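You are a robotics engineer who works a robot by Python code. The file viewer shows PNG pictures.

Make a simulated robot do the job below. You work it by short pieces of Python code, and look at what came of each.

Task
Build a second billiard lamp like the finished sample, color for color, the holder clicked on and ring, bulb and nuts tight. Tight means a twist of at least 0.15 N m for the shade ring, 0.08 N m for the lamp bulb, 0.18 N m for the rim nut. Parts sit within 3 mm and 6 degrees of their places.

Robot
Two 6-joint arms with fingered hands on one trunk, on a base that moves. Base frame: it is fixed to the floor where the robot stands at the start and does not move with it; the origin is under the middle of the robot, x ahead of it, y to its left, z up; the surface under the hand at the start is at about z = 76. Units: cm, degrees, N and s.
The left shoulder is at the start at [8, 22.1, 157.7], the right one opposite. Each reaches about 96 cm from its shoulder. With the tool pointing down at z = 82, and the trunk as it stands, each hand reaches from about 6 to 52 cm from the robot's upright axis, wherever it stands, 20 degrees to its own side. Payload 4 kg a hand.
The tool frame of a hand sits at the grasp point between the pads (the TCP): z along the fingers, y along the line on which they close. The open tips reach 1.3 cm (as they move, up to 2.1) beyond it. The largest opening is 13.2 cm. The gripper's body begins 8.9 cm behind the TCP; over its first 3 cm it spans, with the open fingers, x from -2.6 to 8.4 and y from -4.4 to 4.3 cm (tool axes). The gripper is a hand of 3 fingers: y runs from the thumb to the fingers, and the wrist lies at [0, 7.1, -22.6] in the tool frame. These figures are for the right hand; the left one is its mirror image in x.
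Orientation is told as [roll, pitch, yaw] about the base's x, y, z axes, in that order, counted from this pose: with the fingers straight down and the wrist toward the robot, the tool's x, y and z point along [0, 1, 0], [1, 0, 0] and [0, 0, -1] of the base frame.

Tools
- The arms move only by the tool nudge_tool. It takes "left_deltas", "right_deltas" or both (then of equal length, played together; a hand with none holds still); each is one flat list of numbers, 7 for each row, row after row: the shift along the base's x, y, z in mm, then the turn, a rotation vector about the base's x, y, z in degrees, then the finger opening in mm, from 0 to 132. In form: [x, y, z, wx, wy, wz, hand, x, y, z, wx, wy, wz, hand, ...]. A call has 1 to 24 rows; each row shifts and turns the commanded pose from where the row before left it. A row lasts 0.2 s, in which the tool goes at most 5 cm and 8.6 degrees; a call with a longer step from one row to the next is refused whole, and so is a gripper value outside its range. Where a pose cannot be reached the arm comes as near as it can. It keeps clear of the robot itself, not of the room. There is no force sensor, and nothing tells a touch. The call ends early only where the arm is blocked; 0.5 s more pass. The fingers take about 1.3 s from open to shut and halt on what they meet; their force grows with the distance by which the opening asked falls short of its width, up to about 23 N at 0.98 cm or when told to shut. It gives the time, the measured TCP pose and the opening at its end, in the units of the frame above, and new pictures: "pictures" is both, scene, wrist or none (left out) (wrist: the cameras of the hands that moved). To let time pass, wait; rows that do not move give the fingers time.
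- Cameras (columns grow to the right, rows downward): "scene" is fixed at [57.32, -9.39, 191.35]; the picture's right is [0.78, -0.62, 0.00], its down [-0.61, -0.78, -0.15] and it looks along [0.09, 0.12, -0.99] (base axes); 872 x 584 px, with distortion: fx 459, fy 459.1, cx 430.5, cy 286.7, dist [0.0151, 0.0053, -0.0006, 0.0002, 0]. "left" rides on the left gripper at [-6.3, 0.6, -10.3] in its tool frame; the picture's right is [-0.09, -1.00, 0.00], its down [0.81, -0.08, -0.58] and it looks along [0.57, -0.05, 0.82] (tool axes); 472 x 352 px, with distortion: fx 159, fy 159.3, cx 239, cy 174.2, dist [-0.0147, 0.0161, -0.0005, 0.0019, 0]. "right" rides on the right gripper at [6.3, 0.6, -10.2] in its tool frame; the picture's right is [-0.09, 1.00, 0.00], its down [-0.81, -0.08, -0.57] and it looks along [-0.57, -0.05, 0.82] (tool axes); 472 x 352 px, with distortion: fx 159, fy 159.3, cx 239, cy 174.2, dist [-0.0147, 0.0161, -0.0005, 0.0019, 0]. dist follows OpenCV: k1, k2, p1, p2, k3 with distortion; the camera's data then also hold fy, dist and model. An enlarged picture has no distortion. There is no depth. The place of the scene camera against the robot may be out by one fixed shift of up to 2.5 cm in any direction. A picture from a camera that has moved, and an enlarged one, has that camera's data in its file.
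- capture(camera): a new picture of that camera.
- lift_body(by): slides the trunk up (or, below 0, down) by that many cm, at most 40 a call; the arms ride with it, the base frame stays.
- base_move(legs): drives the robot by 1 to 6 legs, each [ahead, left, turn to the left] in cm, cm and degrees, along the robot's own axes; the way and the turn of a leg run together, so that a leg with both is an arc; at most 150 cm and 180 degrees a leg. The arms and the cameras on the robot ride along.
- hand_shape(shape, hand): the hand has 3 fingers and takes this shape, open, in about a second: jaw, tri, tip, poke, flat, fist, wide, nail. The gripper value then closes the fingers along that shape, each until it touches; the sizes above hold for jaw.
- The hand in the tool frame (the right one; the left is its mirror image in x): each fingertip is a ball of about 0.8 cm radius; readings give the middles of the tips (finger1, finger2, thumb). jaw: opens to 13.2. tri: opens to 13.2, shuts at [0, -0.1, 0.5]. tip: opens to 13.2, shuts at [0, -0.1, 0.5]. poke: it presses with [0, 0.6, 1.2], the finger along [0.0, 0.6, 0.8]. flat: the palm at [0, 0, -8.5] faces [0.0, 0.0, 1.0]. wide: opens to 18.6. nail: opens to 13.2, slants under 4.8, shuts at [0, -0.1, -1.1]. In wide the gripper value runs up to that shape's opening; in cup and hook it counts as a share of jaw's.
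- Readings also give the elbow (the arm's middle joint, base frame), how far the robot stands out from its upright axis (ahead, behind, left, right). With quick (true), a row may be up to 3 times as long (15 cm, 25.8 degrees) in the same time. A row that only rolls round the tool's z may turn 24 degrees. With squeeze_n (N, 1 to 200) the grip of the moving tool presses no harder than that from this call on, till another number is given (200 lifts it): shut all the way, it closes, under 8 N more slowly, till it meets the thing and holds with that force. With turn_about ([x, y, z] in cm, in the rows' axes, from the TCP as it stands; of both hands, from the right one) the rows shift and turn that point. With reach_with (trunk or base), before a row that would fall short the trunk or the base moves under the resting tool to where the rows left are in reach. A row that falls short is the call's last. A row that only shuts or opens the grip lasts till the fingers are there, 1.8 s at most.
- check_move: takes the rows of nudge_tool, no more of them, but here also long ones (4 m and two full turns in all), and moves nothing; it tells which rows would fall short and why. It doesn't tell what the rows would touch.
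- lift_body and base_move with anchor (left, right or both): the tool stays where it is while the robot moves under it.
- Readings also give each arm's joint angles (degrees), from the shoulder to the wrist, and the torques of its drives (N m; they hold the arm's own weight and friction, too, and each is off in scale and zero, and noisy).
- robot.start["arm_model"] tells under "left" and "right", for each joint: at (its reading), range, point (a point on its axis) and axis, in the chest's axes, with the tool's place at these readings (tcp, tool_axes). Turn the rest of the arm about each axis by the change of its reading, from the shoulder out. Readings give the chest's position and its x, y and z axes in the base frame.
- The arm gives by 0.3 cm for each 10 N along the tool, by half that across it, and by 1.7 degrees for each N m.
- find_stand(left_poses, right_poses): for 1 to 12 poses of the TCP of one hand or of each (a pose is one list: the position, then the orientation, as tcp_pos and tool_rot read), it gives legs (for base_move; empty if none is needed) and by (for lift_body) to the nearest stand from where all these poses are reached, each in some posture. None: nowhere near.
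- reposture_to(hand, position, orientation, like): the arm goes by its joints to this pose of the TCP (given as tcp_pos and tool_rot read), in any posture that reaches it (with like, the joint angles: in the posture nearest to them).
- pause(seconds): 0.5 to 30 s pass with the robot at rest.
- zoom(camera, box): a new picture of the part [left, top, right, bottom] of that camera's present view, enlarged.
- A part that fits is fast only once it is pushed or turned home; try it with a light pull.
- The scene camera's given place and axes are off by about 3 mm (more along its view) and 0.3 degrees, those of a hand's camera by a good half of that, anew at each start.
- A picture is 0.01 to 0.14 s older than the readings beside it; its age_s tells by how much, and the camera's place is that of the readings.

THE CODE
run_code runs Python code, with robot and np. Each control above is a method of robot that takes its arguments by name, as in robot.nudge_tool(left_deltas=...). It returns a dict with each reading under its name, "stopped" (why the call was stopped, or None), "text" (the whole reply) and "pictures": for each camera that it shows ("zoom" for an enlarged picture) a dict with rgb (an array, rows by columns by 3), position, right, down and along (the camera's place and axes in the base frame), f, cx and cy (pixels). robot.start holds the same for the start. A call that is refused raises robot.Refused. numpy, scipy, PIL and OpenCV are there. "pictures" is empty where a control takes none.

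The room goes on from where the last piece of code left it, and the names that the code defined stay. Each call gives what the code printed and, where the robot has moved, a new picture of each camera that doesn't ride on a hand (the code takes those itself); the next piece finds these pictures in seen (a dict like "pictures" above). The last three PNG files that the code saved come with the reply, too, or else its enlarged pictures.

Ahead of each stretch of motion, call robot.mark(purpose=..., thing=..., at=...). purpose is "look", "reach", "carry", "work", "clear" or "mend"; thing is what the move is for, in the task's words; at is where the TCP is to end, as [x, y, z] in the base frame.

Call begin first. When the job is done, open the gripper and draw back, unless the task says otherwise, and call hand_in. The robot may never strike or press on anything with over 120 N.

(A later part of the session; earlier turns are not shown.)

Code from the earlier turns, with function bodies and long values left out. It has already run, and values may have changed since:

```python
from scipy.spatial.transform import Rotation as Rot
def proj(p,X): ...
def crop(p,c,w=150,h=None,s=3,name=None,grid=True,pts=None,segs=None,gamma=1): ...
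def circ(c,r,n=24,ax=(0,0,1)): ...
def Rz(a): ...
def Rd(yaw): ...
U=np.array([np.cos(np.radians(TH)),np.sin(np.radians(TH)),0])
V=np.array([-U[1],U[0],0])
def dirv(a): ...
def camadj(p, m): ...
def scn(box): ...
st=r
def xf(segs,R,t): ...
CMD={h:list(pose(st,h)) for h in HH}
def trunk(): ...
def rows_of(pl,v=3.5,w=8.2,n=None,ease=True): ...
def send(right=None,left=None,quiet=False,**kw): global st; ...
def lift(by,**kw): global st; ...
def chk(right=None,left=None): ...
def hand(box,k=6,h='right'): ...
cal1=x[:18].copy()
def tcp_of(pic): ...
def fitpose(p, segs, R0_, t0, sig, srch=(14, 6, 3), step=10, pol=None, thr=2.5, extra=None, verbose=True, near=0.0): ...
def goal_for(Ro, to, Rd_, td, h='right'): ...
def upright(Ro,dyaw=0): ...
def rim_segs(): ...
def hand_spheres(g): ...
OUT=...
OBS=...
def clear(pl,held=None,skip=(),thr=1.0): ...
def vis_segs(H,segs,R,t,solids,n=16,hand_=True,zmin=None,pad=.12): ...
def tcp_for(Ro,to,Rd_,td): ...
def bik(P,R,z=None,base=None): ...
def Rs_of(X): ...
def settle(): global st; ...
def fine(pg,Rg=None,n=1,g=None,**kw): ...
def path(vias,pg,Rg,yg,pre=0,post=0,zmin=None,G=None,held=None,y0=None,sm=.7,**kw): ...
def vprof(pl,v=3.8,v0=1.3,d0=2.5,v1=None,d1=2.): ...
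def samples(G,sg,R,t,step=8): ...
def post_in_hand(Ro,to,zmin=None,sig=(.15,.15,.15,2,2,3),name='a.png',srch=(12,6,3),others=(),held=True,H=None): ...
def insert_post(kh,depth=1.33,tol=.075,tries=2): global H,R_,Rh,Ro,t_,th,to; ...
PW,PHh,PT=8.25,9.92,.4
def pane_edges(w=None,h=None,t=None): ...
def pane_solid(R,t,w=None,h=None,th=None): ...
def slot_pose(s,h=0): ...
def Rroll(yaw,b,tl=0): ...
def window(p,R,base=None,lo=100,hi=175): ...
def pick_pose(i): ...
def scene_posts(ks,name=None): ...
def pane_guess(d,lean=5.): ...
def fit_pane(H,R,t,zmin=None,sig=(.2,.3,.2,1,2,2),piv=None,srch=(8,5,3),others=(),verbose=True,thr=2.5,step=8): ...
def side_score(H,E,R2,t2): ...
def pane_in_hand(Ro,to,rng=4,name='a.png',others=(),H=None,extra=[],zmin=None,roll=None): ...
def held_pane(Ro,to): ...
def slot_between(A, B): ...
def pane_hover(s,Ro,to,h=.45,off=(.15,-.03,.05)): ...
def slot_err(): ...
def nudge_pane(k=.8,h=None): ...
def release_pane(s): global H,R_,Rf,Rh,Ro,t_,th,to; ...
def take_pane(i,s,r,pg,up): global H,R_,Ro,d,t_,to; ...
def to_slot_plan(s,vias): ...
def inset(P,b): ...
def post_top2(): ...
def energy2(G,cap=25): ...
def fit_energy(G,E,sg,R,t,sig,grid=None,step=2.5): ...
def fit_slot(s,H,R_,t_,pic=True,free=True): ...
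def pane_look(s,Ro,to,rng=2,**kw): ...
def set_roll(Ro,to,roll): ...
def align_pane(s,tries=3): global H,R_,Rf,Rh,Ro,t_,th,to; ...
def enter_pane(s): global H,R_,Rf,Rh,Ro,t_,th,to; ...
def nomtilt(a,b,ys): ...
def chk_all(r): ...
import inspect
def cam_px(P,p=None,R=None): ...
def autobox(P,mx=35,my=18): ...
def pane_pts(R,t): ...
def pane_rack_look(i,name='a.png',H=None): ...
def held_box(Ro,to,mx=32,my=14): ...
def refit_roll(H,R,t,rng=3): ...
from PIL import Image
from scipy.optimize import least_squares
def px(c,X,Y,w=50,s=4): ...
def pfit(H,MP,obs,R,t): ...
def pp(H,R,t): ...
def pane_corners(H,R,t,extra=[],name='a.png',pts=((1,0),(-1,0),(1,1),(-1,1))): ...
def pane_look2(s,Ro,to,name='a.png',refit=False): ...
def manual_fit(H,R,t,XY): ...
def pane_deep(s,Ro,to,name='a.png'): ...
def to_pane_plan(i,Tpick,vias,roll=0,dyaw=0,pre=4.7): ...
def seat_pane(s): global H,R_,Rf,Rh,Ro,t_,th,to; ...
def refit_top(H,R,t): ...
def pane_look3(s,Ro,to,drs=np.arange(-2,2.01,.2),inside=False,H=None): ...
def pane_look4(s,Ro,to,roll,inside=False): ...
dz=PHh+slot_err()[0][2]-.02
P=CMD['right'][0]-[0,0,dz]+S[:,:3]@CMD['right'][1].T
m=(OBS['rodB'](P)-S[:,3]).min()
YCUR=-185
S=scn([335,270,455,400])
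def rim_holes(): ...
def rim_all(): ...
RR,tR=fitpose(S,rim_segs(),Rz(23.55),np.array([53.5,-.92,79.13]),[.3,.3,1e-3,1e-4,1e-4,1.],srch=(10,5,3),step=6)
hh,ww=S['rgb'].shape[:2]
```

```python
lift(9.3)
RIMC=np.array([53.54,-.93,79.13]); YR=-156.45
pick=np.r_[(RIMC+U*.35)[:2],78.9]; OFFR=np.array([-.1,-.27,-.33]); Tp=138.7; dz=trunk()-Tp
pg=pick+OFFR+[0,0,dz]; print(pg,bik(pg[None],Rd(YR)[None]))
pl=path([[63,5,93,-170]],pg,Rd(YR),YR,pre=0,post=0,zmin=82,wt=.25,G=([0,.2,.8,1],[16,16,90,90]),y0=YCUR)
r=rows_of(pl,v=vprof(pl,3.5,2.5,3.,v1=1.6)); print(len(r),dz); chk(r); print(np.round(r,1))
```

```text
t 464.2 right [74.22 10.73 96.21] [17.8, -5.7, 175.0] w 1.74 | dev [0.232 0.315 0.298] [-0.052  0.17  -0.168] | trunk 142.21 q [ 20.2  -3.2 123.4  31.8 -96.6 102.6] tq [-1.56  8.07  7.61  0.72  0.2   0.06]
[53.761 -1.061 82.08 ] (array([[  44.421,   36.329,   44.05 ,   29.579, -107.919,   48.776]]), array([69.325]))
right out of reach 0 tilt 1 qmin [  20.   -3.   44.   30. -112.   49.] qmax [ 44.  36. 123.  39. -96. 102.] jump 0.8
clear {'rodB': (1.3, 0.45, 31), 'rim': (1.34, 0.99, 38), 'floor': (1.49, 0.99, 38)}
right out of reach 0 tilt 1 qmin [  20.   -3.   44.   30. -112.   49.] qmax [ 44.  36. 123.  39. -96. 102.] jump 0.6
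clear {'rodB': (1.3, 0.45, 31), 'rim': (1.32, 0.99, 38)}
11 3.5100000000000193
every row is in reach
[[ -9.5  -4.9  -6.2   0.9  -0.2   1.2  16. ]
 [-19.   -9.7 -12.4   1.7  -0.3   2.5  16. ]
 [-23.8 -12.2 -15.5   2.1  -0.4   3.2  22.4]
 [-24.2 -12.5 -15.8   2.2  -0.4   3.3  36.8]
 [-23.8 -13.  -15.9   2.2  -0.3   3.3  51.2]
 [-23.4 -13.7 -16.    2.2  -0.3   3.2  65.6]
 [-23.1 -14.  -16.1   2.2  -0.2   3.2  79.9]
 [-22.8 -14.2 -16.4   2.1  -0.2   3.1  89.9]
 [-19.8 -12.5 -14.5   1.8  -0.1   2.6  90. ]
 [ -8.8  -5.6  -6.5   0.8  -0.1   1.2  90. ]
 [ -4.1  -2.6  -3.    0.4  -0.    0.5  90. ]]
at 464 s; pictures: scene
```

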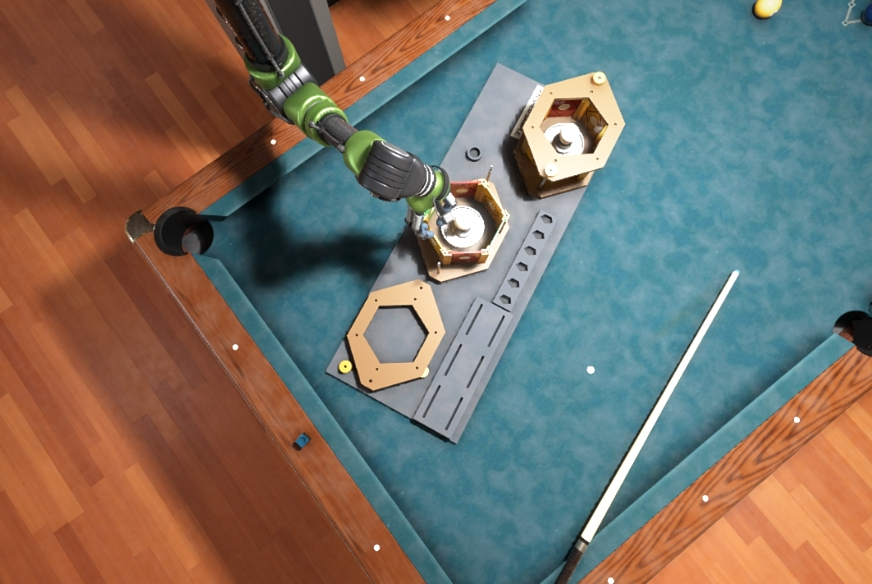

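```python
pl=path([[63,5,93,-170]],pg,Rd(YR),YR,pre=0,post=0,zmin=82,wt=.25,G=([0,.4,.92,1],[16,16,90,90]),y0=YCUR,margin=1.6)
r=rows_of(pl,v=vprof(pl,3.5,2.5,3.,v1=1.6)); chk(r)
robot.mark(purpose='reach',thing='rim',at=[float(x) for x in pick])
send(r)
H=hand([0,0,472,352],k=2)
Rr,tr=fitpose(H,rim_segs(),RR,tR,[.3,.3,.3,.5,.5,1.],srch=(12,6,3),step=6)
print(tr,Rot.from_matrix(Rr).as_rotvec(degrees=True)); p_,Rt=tcp_of(camadj(H,-cal1[12:18])); print('tcp',p_,'rim in tool',Rt.T@(tr-p_),st['right_fingertips'])
hh,ww=H['rgb'].shape[:2]; crop(H,np.array([ww,hh])/2,ww//2,hh//2,s=1.2,name='a.png',grid=False,segs=xf(rim_all(),Rr,tr))
```

```text
right out of reach 0 tilt 1 qmin [  20.   -3.   44.   30. -112.   49.] qmax [ 44.  36. 123.  39. -96. 102.] jump 0.7
clear {'rodB': (1.65, 0.44, 31), 'rim': (1.35, 0.99, 38)}
right out of reach 0 tilt 1 qmin [  20.   -3.   44.   30. -112.   49.] qmax [ 44.  36. 123.  39. -96. 102.] jump 0.6
clear {'rim': (1.32, 0.99, 38)}
every row is in reach
t 467.6 right [53.76 -0.71 82.46] [0.0, 0.1, -156.6] w 8.99 | dev [-0.001  0.351  0.38 ] [ 0.041 -0.092 -0.147] | trunk 142.13 q [  44.8   35.3   46.5   29.8 -109.    49.5] tq [-1.79 18.85  7.38  0.82 -0.45  0.15]
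 fit [-0.058 -0.053  0.146 -0.124 -0.038 -0.049] sd [0.006 0.005 0.006 0.072 0.053 0.064] n 244 med 0.16 inl 0.96
[53.508 -1.001 79.276] [-0.114 -0.063 23.479]
tcp [53.71  -0.78  82.567] rim in tool [0.128 0.273 3.291] [[1.15, 5.17, 0.67], [-1.17, 5.24, 0.45], [-0.04, -5.38, 0.44]]
at 468 s; pictures: scene, a.png
```

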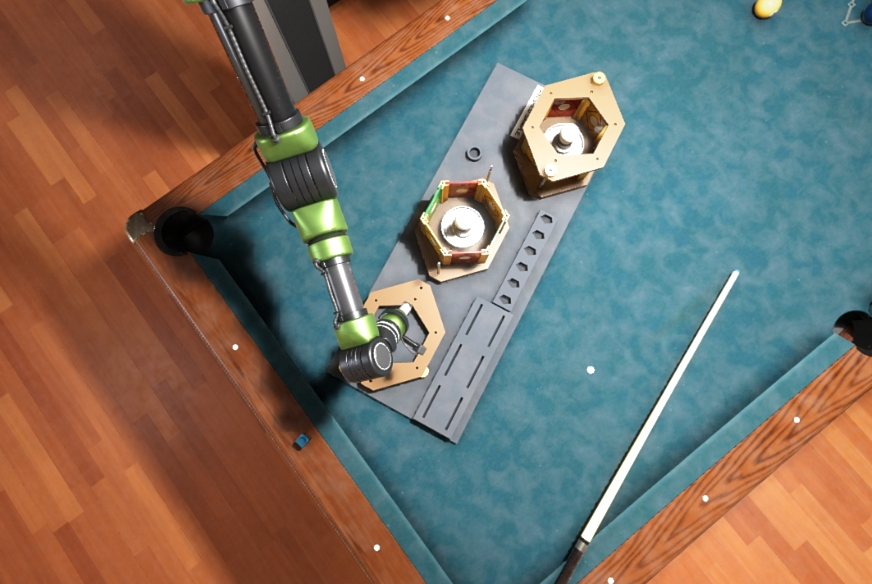

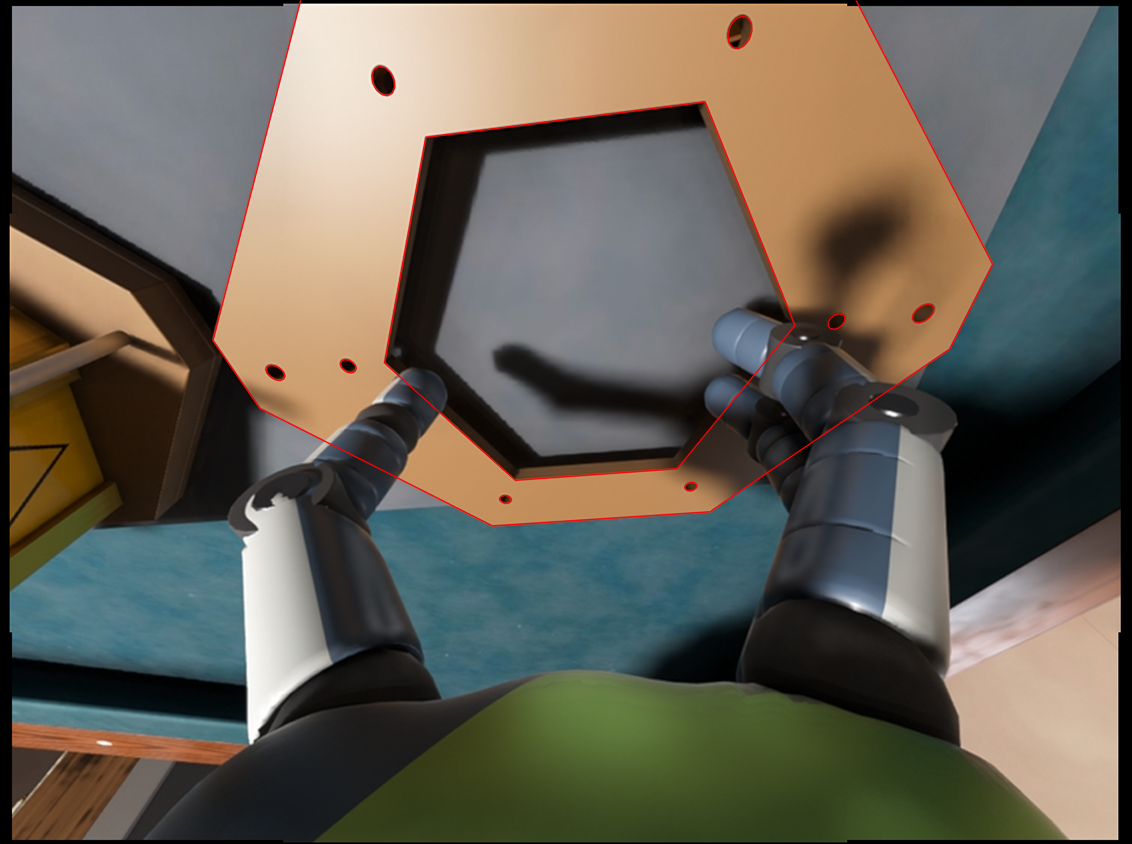

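```python
def ray(H,u): 
    d=H['right']*(u[0]-H['cx'])/H['f']+H['down']*(u[1]-H['cy'])/H['f']+H['along']; return np.array(H['position']),d
def on_tool_x(H,u,x):
    p_,Rt=tcp_of(camadj(H,-cal1[12:18])); o,d=ray(H,u); o=Rt.T@(o-p_); d=Rt.T@d; return o+d*(x-o[0])/d[0]
for u,x in(((803,335),2.0),((895,405),2.1),((282,488),.95)): print(on_tool_x(H,np.array(u)/1.2,x))
H2=hand([270,100,420,240],k=6); H3=hand([85,130,215,260],k=6)
def toolgrid(H,x,ys,zs):
    p_,Rt=tcp_of(camadj(H,-cal1[12:18])); f=lambda y,z:p_+Rt@[x,y,z]
    return [(f(y,zs[0]),f(y,zs[-1])) for y in ys]+[(f(ys[0],z),f(ys[-1],z)) for z in zs]
a=crop(H2,np.array(H2['rgb'].shape[1::-1])/2,400,380,s=.8,grid=False,gamma=.7,segs=toolgrid(H2,1.18,[4,5,6,7,8],[-3,-2,-1,0,1]))
b=crop(H3,np.array(H3['rgb'].shape[1::-1])/2,380,380,s=.8,grid=False,gamma=.7,segs=toolgrid(H3,0,[-4,-5,-6,-7,-8],[-3,-2,-1,0,1]))
Image.fromarray(np.hstack([b,a])).save('a.png')
```

```text
[ 2.     5.854 -1.476]
[ 2.1    5.816 -4.816]
[ 0.95  -6.311 -4.606]
at 468 s; pictures: a.png
```

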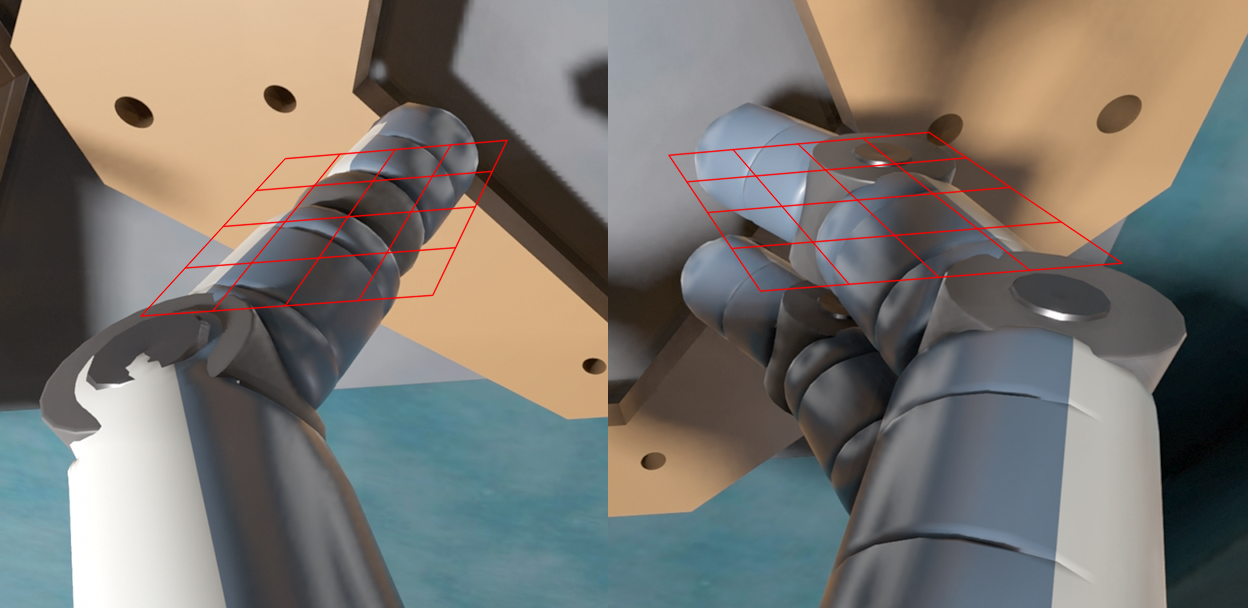

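```python
lift(-3.5)
send([[0,0,0,0,0,0,104],[0,0,0,0,0,0,114],[0,0,0,0,0,0,121],[0,0,0,0,0,0,127]],squeeze_n=200)
print(st['right_fingertips'],st['right_width'])
def rim_look(R,t,name='a.png',k=2,srch=(12,6,3)):
    H=hand([0,0,472,260],k=k); P=[s for s in rim_all()]
    sg=vis_segs(H,rim_segs(),R,t,[],pad=.3)
    R,t=fitpose(H,sg,R,t,[.3,.3,.3,1,1,1.],srch=srch,step=6)
    p_,Rt=tcp_of(camadj(H,-cal1[12:18])); Ro,to=Rt.T@R,Rt.T@(t-p_)
    print('rim',t,Rot.from_matrix(Rz(-23.55)@R).as_rotvec(degrees=True),'in tool',to,Rot.from_matrix((Rd(YR).T@Rz(23.55)).T@Ro).as_rotvec(degrees=True))
    hh,ww=H['rgb'].shape[:2]; crop(H,np.array([ww,hh])/2,ww//2,hh//2,s=1300/ww,name=name,grid=False,segs=xf(rim_all(),R,t)); return H,Ro,to,R,t
H,Ro,to,R_,t_=rim_look(Rr,tr)
```

```text
t 468.8 right [53.86 -0.55 79.05] [0.1, 0.2, -156.9] w 8.99 | dev [0.099 0.511 0.47 ] [-0.011 -0.223 -0.447] | trunk 138.86 q [  44.7   35.2   46.6   29.9 -109.    49.6] tq [-1.56 19.75  6.77  0.71 -0.35  0.04]
t 470.9 right [53.83 -0.74 79.05] [0.1, 0.2, -156.9] w 12.84 | dev [0.069 0.321 0.47 ] [-0.011 -0.223 -0.447] | trunk 138.86 q [  44.8   35.3   46.6   29.9 -109.1   49.6] tq [-1.9  16.7   6.16  0.63 -0.51  0.12]
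[[1.21, 6.76, 0.65], [-1.21, 6.63, 0.7], [-0.03, -6.65, 0.71]] 12.84
 fit [ 0.219  0.108 -0.074  0.029  0.046  0.172] sd [0.005 0.004 0.004 0.046 0.032 0.047] n 237 med 0.14 inl 1.00
rim [53.666 -0.815 79.201] [-0.095  0.008  0.102] in tool [ 0.045  0.131 -0.046] [0.022 0.06  0.308]
at 471 s; pictures: scene, a.png
```

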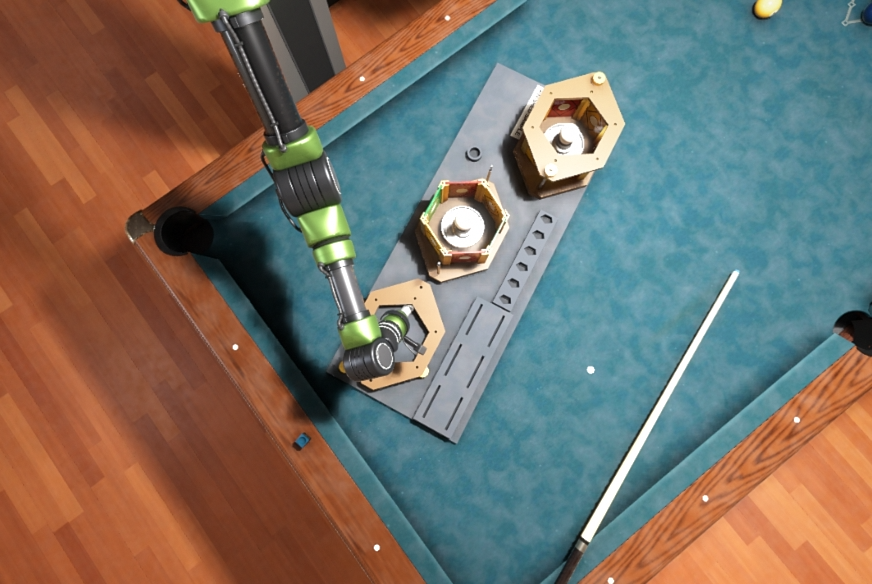

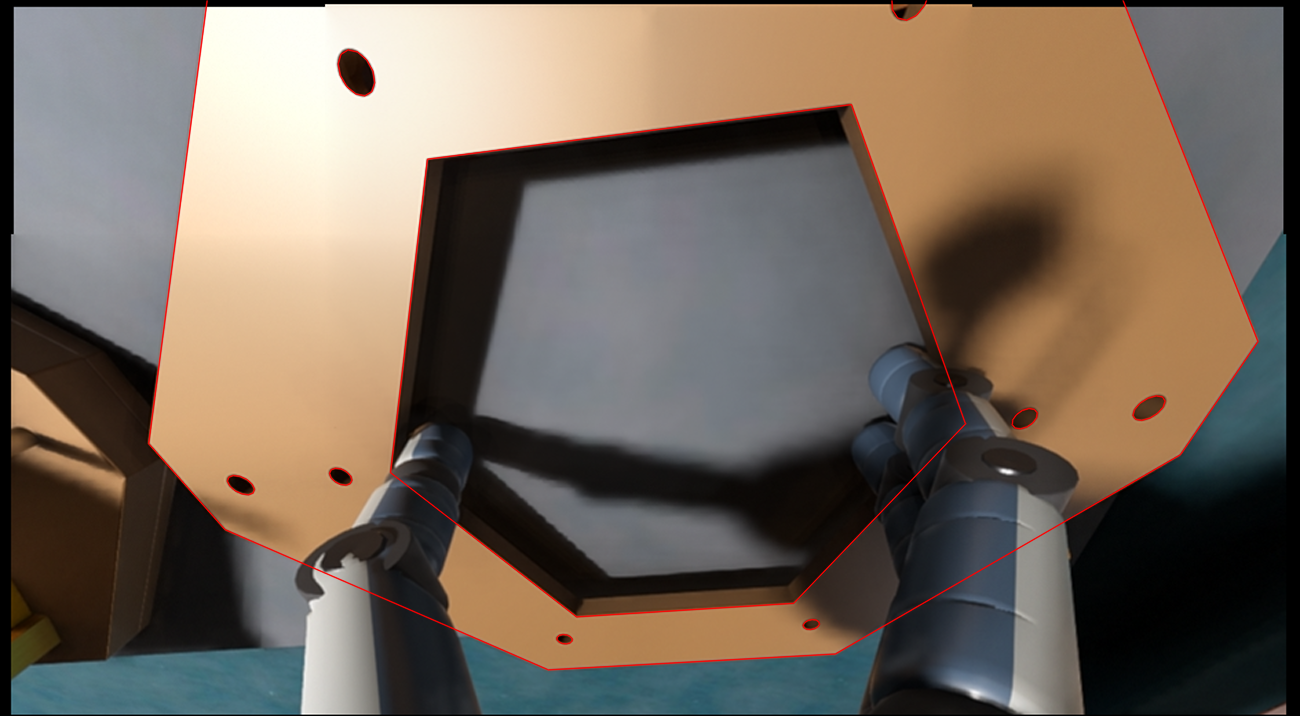

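```python
robot.mark(purpose='carry',thing='rim',at=[82.55,9.6,89.7])
lift(2.)
H,Ro,to,R_,t_=rim_look(R_,t_+[0,0,2],srch=(16,8,3)); print(st['right_fingertips'],st['right_width'])
```

```text
t 472.0 right [53.82 -0.7  80.87] [0.0, 0.2, -156.9] w 12.36 | dev [0.059 0.361 0.29 ] [ 0.08  -0.184 -0.447] | trunk 140.47 q [  44.8   35.2   46.9   29.9 -109.3   49.7] tq [-1.48 21.14  7.83  0.9  -0.52  0.04]
 fit [-0.001 -0.168 -0.127  0.623 -0.086 -0.053] sd [0.005 0.004 0.004 0.045 0.034 0.05 ] n 237 med 0.14 inl 1.00
rim [53.732 -0.969 81.075] [ 0.528 -0.077  0.049] in tool [ 0.053  0.169 -0.101] [ 0.471 -0.052  0.308]
[[1.21, 6.76, 0.65], [-1.21, 6.63, 0.7], [-0.01, -6.7, 0.64]] 12.36
at 472 s; pictures: scene, a.png
```

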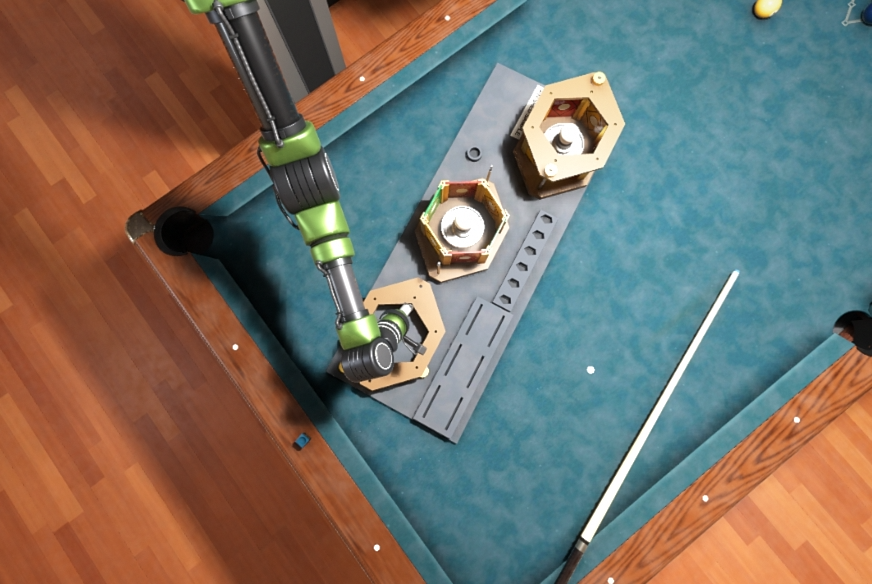

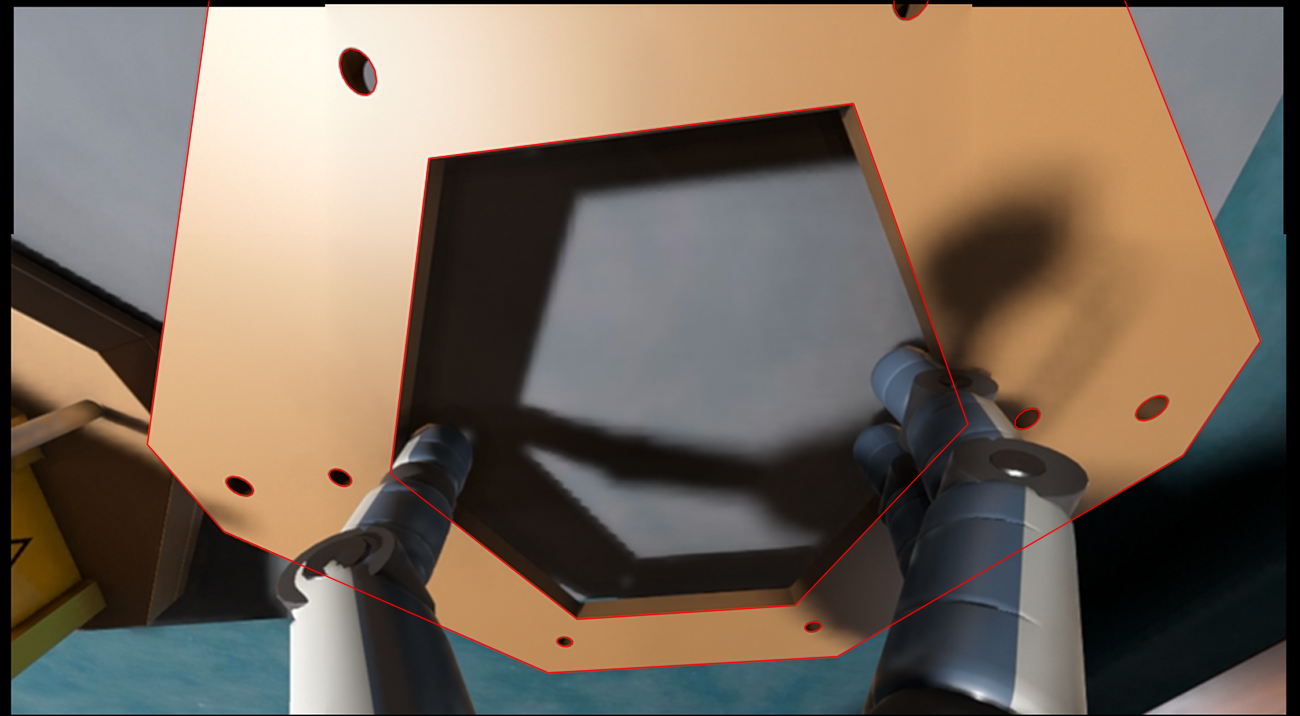

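```python
lift(14.)
H,Ro,to,R_,t_=rim_look(R_,t_+[0,0,14],srch=(16,8,3)); print(st['right_fingertips'],st['right_width'])
```

```text
t 474.3 right [53.8  -0.99 94.81] [0.0, 0.2, -156.9] w 12.49 | dev [0.039 0.071 0.23 ] [ 0.08  -0.184 -0.447] | trunk 154.75 q [  44.8   35.4   46.1   29.8 -108.8   49.4] tq [-1.82 20.97  8.15  0.97 -0.61  0.11]
 fit [-0.337 -0.091 -0.086 -0.359  1.094  0.05 ] sd [0.005 0.004 0.004 0.046 0.031 0.044] n 240 med 0.17 inl 1.00
rim [53.46  -1.187 94.988] [0.169 1.016 0.103] in tool [ 0.058  0.5   -0.099] [0.167 1.162 0.314]
[[1.24, 7.1, 0.5], [-1.26, 7.03, 0.62], [0.02, -6.3, 0.65]] 12.49
at 474 s; pictures: scene, a.png
```

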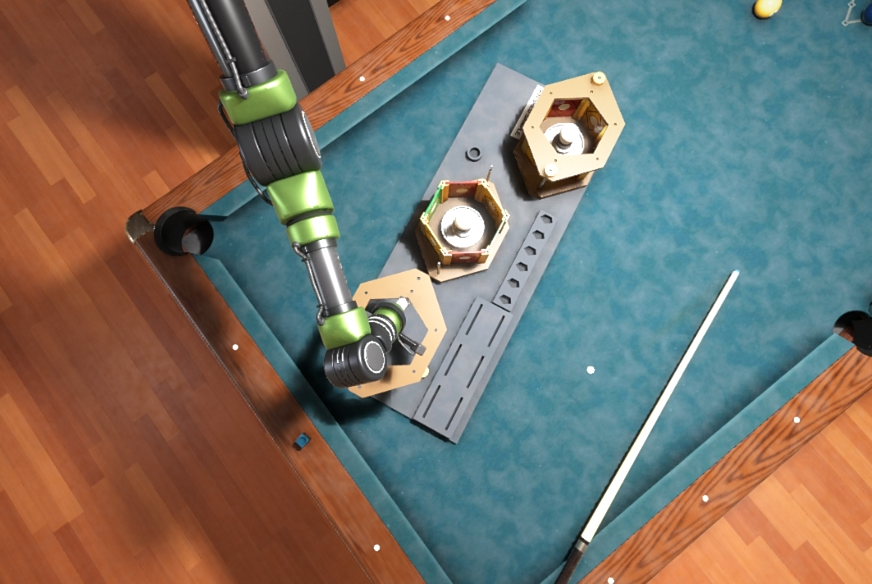

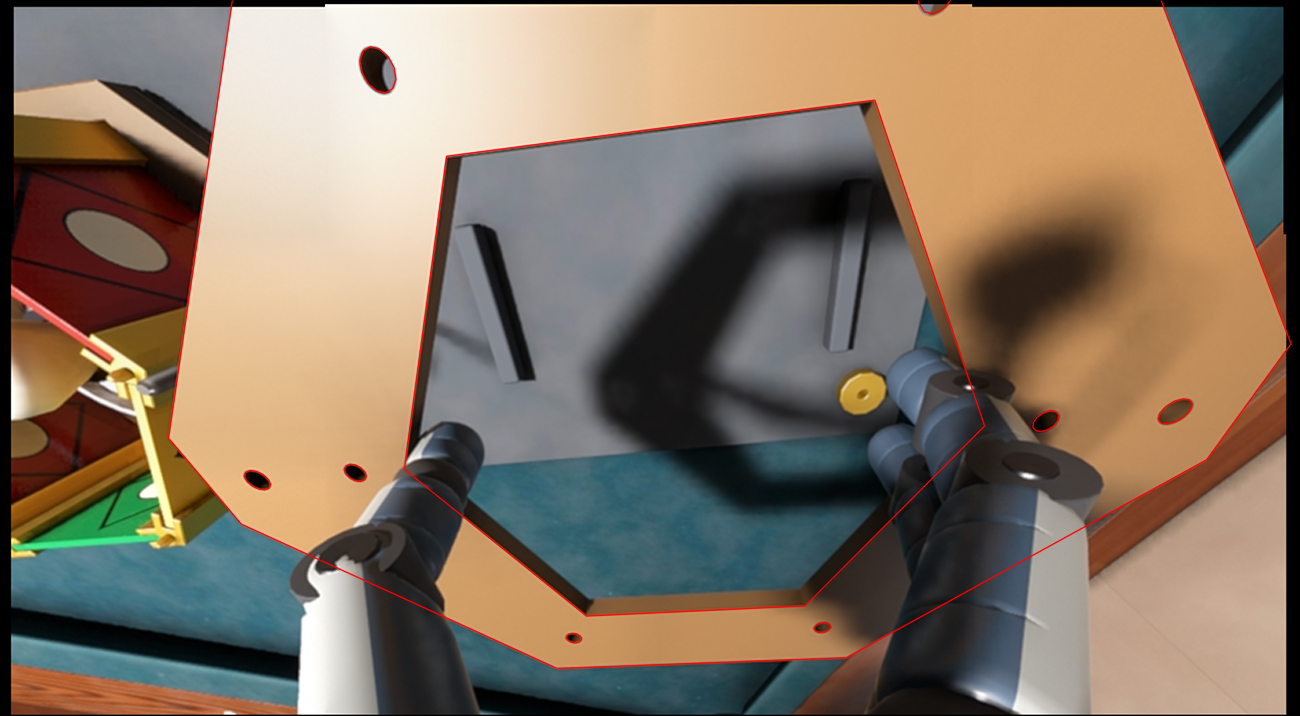

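```python
del OBS['rim']
def held_rim(Ro,to):
    P=[a+(b-a)*t for a,b in rim_segs() for t in np.linspace(0,1,9)[:-1]]+[np.array([s*u,0,0]) for s in(1,-1) for u in(10,11,12,13)]
    return np.array([[*(to+Ro@(p-[0,0,.4])),.4] for p in P])
RT=Rz(23.57); TT=np.array([82.255,9.458,0])
pg,Rg=tcp_for(Ro,to,RT,TT+[0,0,91.25+.8+.65]); pg=pg+[-.05,-.27,-.33]; print(pg,bik(pg[None],Rg[None]))
pl=path([[68,4,94.6,-156.45]],pg,Rg,-156.45,post=1.4,held=held_rim(Ro,to),wt=1.,margin=1.2,y0=-156.45)
r=rows_of(pl,v=vprof(pl,2.4,2.,v1=.9)); print(len(r)); chk(r); print(np.round(r,1))
```

```text
[82.643  9.439 92.281] (array([[ 13.71 ,  11.311,  78.65 ,  40.57 , -97.912,  80.401]]), array([60.313]))
right out of reach 0 tilt 0 qmin [  14.   11.   44.   30. -111.   49.] qmax [  44.   36.   81.   41. -100.   82.] jump 0.4
clear {'rodB': (1.2, 0.81, 12)}
right out of reach 0 tilt 0 qmin [  14.   11.   44.   30. -111.   49.] qmax [ 44.  36.  81.  41. -98.  81.] jump 0.3
clear {'rodA': (0.52, 0.99, 'held'), 'rodB': (0.58, 0.99, 'held')}
17
every row is in reach
[[  9.8   3.5  -0.1   0.   -0.   -0.  127. ]
 [ 18.8   6.7  -0.2   0.   -0.1  -0.  127. ]
 [ 21.2   7.6  -0.2   0.   -0.1  -0.  127. ]
 [ 21.5   7.7  -0.3   0.   -0.1  -0.  127. ]
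 [ 21.5   7.7  -0.4   0.   -0.1  -0.  127. ]
 [ 21.5   7.7  -0.5   0.   -0.1  -0.  127. ]
 [ 21.4   7.8  -0.6   0.   -0.1  -0.  127. ]
 [ 21.4   7.8  -0.7   0.   -0.1  -0.  127. ]
 [ 21.4   7.8  -0.8   0.   -0.1  -0.  127. ]
 [ 21.4   7.8  -0.9   0.   -0.1  -0.  127. ]
 [ 21.4   7.8  -1.    0.   -0.1  -0.  127. ]
 [ 21.4   7.9  -1.1   0.   -0.1  -0.  127. ]
 [ 21.3   7.9  -1.1   0.   -0.1  -0.  127. ]
 [ 15.2   5.6  -1.1   0.   -0.1  -0.  127. ]
 [  8.    2.9  -4.3   0.   -0.   -0.  127. ]
 [  1.5   0.6  -6.6   0.   -0.   -0.  127. ]
 [  0.2   0.1  -3.4   0.   -0.   -0.  127. ]]
at 474 s; pictures: scene
```

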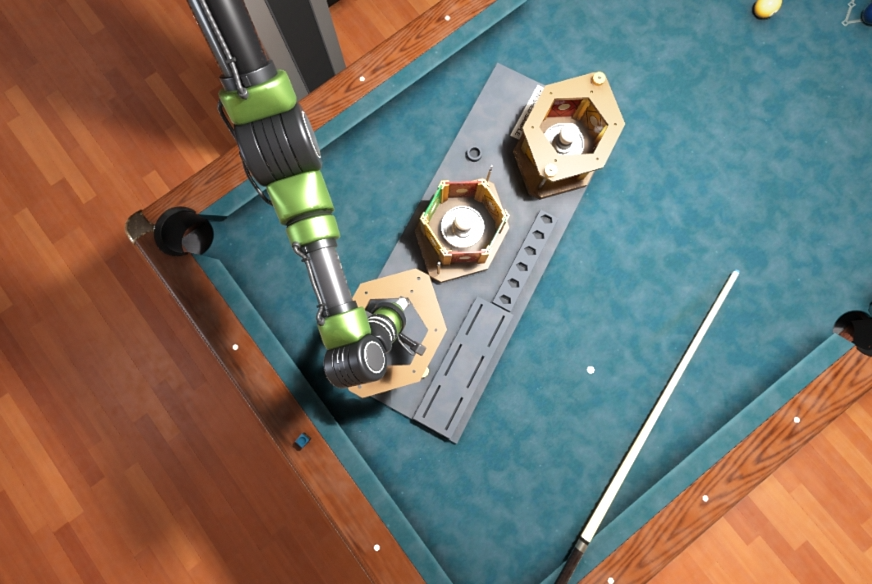

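```python
RODS={'A':np.array([93.8,14.5,91.25]),'B':np.array([70.72,4.41,91.25])}
def scn_at(P,w=73):
    S0=scn([0,0,872,584]) if 'S00' not in globals() else S00
    u=proj(S0,np.atleast_2d(P))[0]; return scn([int(u[0]-w),int(u[1]-w*.67),int(u[0]+w),int(u[1]+w*.67)])
S00=scn([0,0,872,584])
SR={k:scn_at(P) for k,P in RODS.items()}; ims=[]
for k,P in RODS.items():
    S=SR[k]; print(S['f']); u=proj(S,P[None])[0]
    ims.append(np.vstack([crop(S,u,30,30,s=8,grid=False),crop(S,u,30,30,s=8,grid=False,segs=circ(P,.22)+circ(P-[0,0,.1],.3)+circ(P-[0,0,2.5],.3))]))
Image.fromarray(np.hstack(ims)).save('a.png')
```

```text
2746.2
2734.8
at 474 s; pictures: a.png
```

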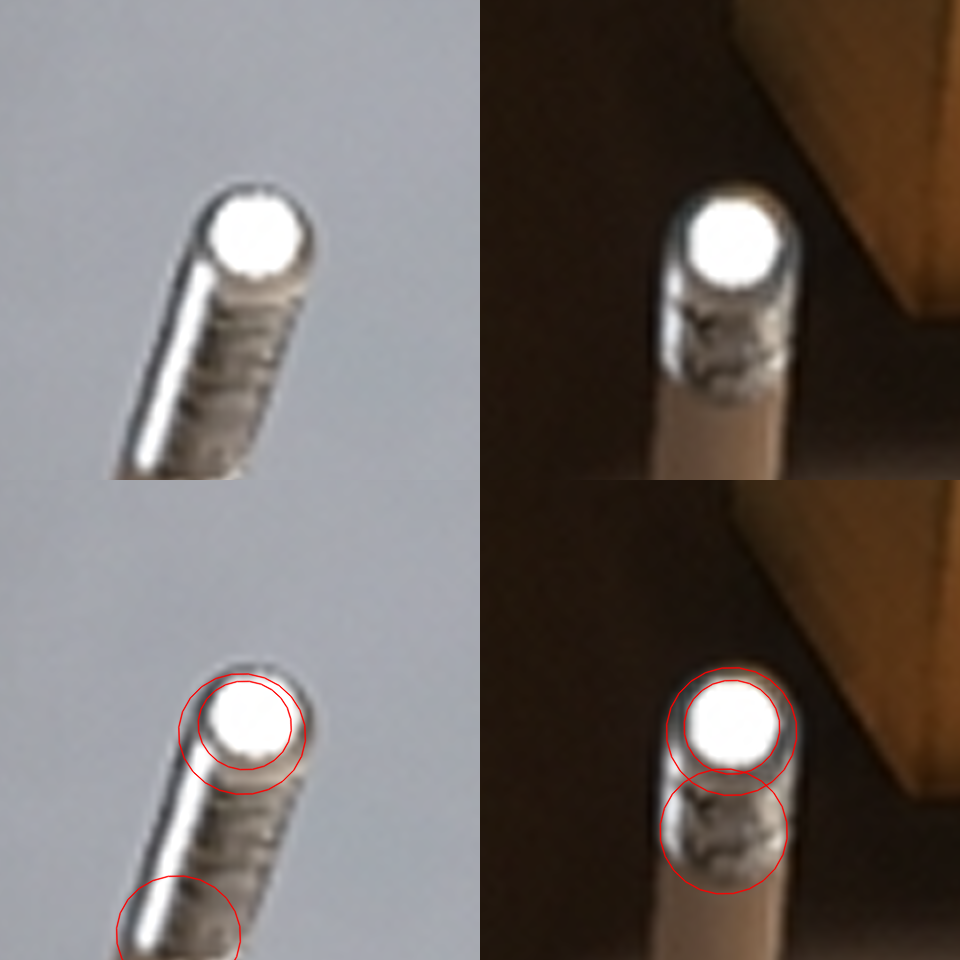

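```python
RAY={}
for k,P in RODS.items():
    S=SR[k]; u=proj(S,P[None])[0]+([1.4,-1.2] if k=='A' else [0,-.4]); g=S['rgb'].astype(float).min(2); Y,X=np.mgrid[:g.shape[0],:g.shape[1]]
    for it in range(3):
        w=np.clip((g-170)/70,0,1)*(np.hypot(X-u[0],Y-u[1])<6.6); u=np.array([(w*X).sum(),(w*Y).sum()])/w.sum()
    o,d=ray(S,u); RAY[k]=(o,d); print(k,[np.round(o+d*(z-o[2])/d[2],3) for z in(91.25,91.35)],np.sqrt(w.sum()/np.pi))
def rod_at(k,z=91.3): o,d=RAY[k]; return o+d*(z-o[2])/d[2]
print(np.linalg.norm(rod_at('A')-rod_at('B')),(rod_at('A')+rod_at('B'))/2,np.degrees(np.arctan2(*(rod_at('A')-rod_at('B'))[[1,0]])))
send(r); settle()
p_,Rt=CMD['right']; H,Ro,to,R_,t_=rim_look(Rt@Ro,p_+[.05,.27,.33]+Rt@to,srch=(16,8,3)); print(st['right_fingertips'],st['right_width'])
```

```text
A [array([93.864, 14.504, 91.25 ]), array([93.827, 14.479, 91.35 ])] 5.179669499225333
B [array([70.732,  4.422, 91.25 ]), array([70.719,  4.407, 91.35 ])] 5.232948000886563
25.220833079035398 [82.286  9.453 91.3  ] 23.54971486885646
t 478.4 right [82.68  9.95 92.62] [0.1, 0.9, -156.8] w 12.37 | dev [0.037 0.511 0.339] [-0.043  0.267 -0.053] | trunk 154.72 q [ 13.7  10.6  80.1  40.4 -98.3  81.1] tq [-1.05 13.83  8.12  1.1  -0.19  0.05]
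 fit [ 0.     0.025  0.135 -0.267  0.709 -0.001] sd [0.005 0.005 0.004 0.051 0.034 0.048] n 233 med 0.22 inl 0.97
rim [82.245  9.481 92.835] [-0.27   0.71   0.016] in tool [ 0.042  0.625 -0.113] [-0.294  1.675  0.282]
[[1.27, 7.16, 0.5], [-1.22, 7.0, 0.42], [-0.01, -6.18, 0.69]] 12.4
at 479 s; pictures: scene, a.png
```

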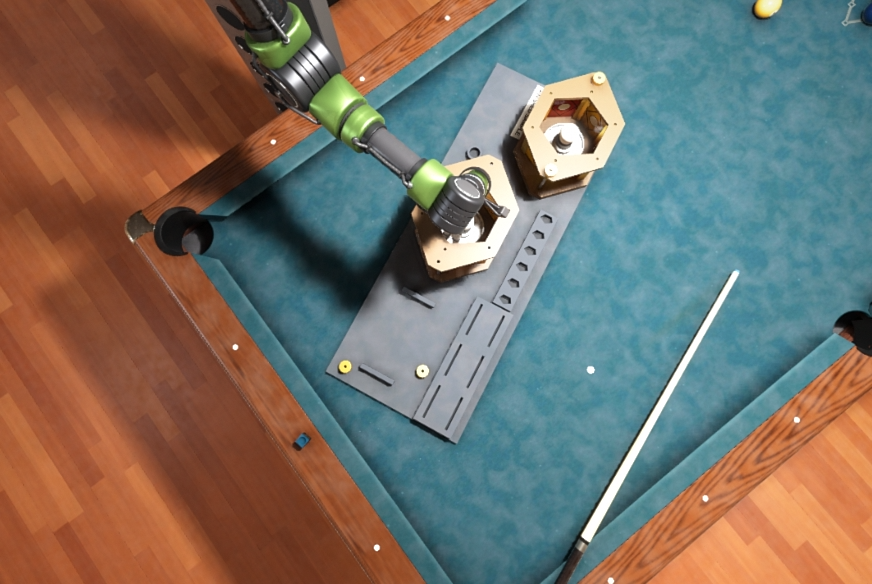

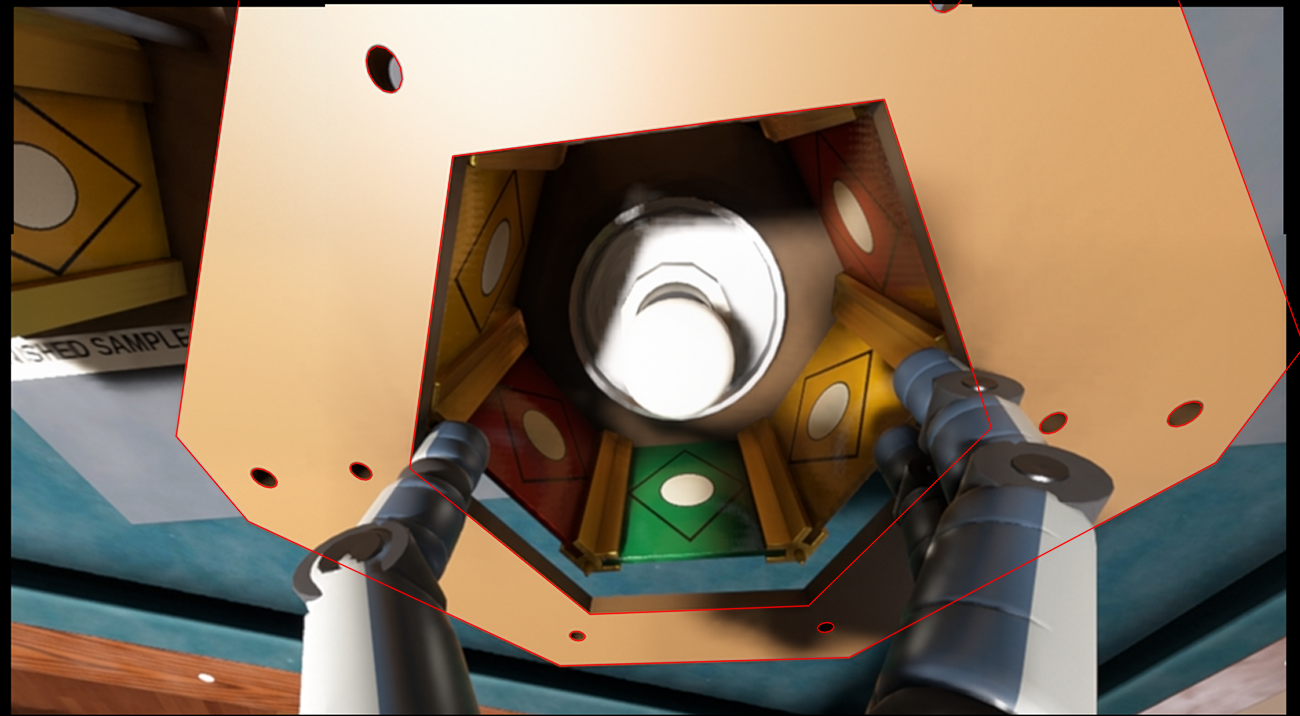

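```python
def hole_px(S,P,r0=9.5):
    u=proj(S,P[None])[0]; g=S['rgb'].astype(float); from scipy.ndimage import map_coordinates as mc
    ref=np.median(np.array([mc(g[:,:,k],[u[1]+17*np.sin(np.linspace(0,6.28,40)),u[0]+17*np.cos(np.linspace(0,6.28,40))],order=1) for k in range(3)]),1)
    D=np.linalg.norm(g-ref,axis=2)
    for it in range(3):
        pts=[]
        for a in np.linspace(0,2*np.pi,48,endpoint=False):
            rr=np.arange(15,4,-.1); v=mc(D,[u[1]+rr*np.sin(a),u[0]+rr*np.cos(a)],order=1); mx=v[(rr>6.5)].max()
            if mx<35: continue
            j=np.argmax(v>mx/2); pts.append(u+rr[j]*np.array([np.cos(a),np.sin(a)]))
        pts=np.array(pts); s=least_squares(lambda x:np.linalg.norm(pts-x[:2],axis=1)-x[2],[*u,r0],loss='soft_l1',f_scale=.3); u=s.x[:2]
    return u,s.x[2]
def holes_scene(R,t,name='a.png'):
    ims=[]; E={}
    for k,s in(('A',1),('B',-1)):
        P=t+R@[s*12.6,0,0]; S=scn_at(RODS[k]); u,rad=hole_px(S,P); o,d=ray(S,u); Q=o+d*(P[2]-o[2])/d[2]; E[k]=Q
        e=Q-R[:,2]*.8-rod_at(k); print(k,'hole',Q,'r %.2f'%(rad*np.linalg.norm(Q-o)/S['f']),'err U %.3f V %.3f gap %.2f'%(e@U,e@V,e[2]))
        ims.append(np.vstack([crop(S,u,30,30,s=7,grid=False),crop(S,u,30,30,s=7,grid=False,segs=circ(Q,.36)+circ(rod_at(k),.21))]))
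    Image.fromarray(np.hstack(ims)).save(name); print('spacing',np.linalg.norm(E['A']-E['B'])); return E
E=holes_scene(R_,t_)
```

```text
A hole [93.66  14.575 92.679] r 0.36 err U -0.147 V 0.147 gap 0.58
B hole [70.583  4.534 92.991] r 0.35 err U -0.093 V 0.162 gap 0.89
spacing 25.16877736839677
at 479 s; pictures: a.png
```

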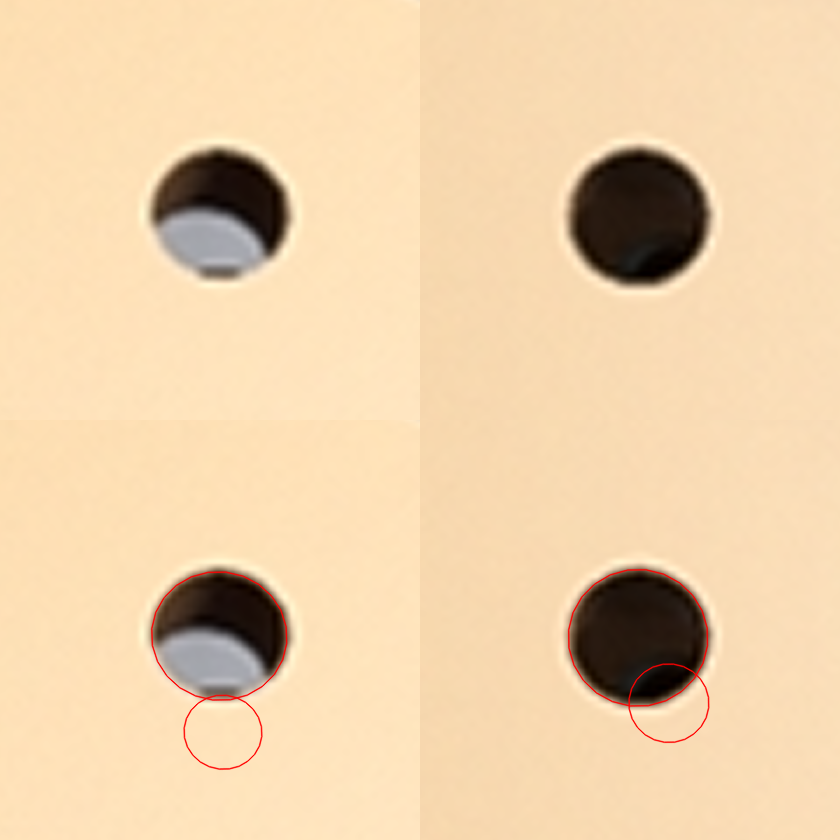

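```python
Rl=upright(R_); pg,Rg=goal_for(R_,t_,Rl,t_+U*.075-V*.16+[0,0,-.22]); fine(pg,Rg,n=2)
H,Ro,to,R_,t_=rim_look(Rl,t_+U*.075-V*.16+[0,0,-.22],name='b.png'); print(st['right_fingertips'])
E=holes_scene(R_,t_-[0,0,.15])
```

```text
fit [ 0.048 -0.004 -0.096  0.672 -0.205 -0.102] sd [0.005 0.004 0.004 0.049 0.033 0.046] n 231 med 0.21 inl 0.99
rim [82.423  9.379 92.519] [ 0.672 -0.205 -0.086] in tool [ 0.051  0.588 -0.106] [0.209 1.576 0.274]
[[1.27, 7.16, 0.5], [-1.22, 7.0, 0.42], [-0.01, -6.18, 0.69]]
A hole [93.909 14.422 92.414] r 0.36 err U 0.033 V -0.080 gap 0.31
B hole [70.805  4.36  92.325] r 0.35 err U 0.054 V -0.072 gap 0.22
spacing 25.200413380996164
at 480 s; pictures: scene, b.png, a.png
```

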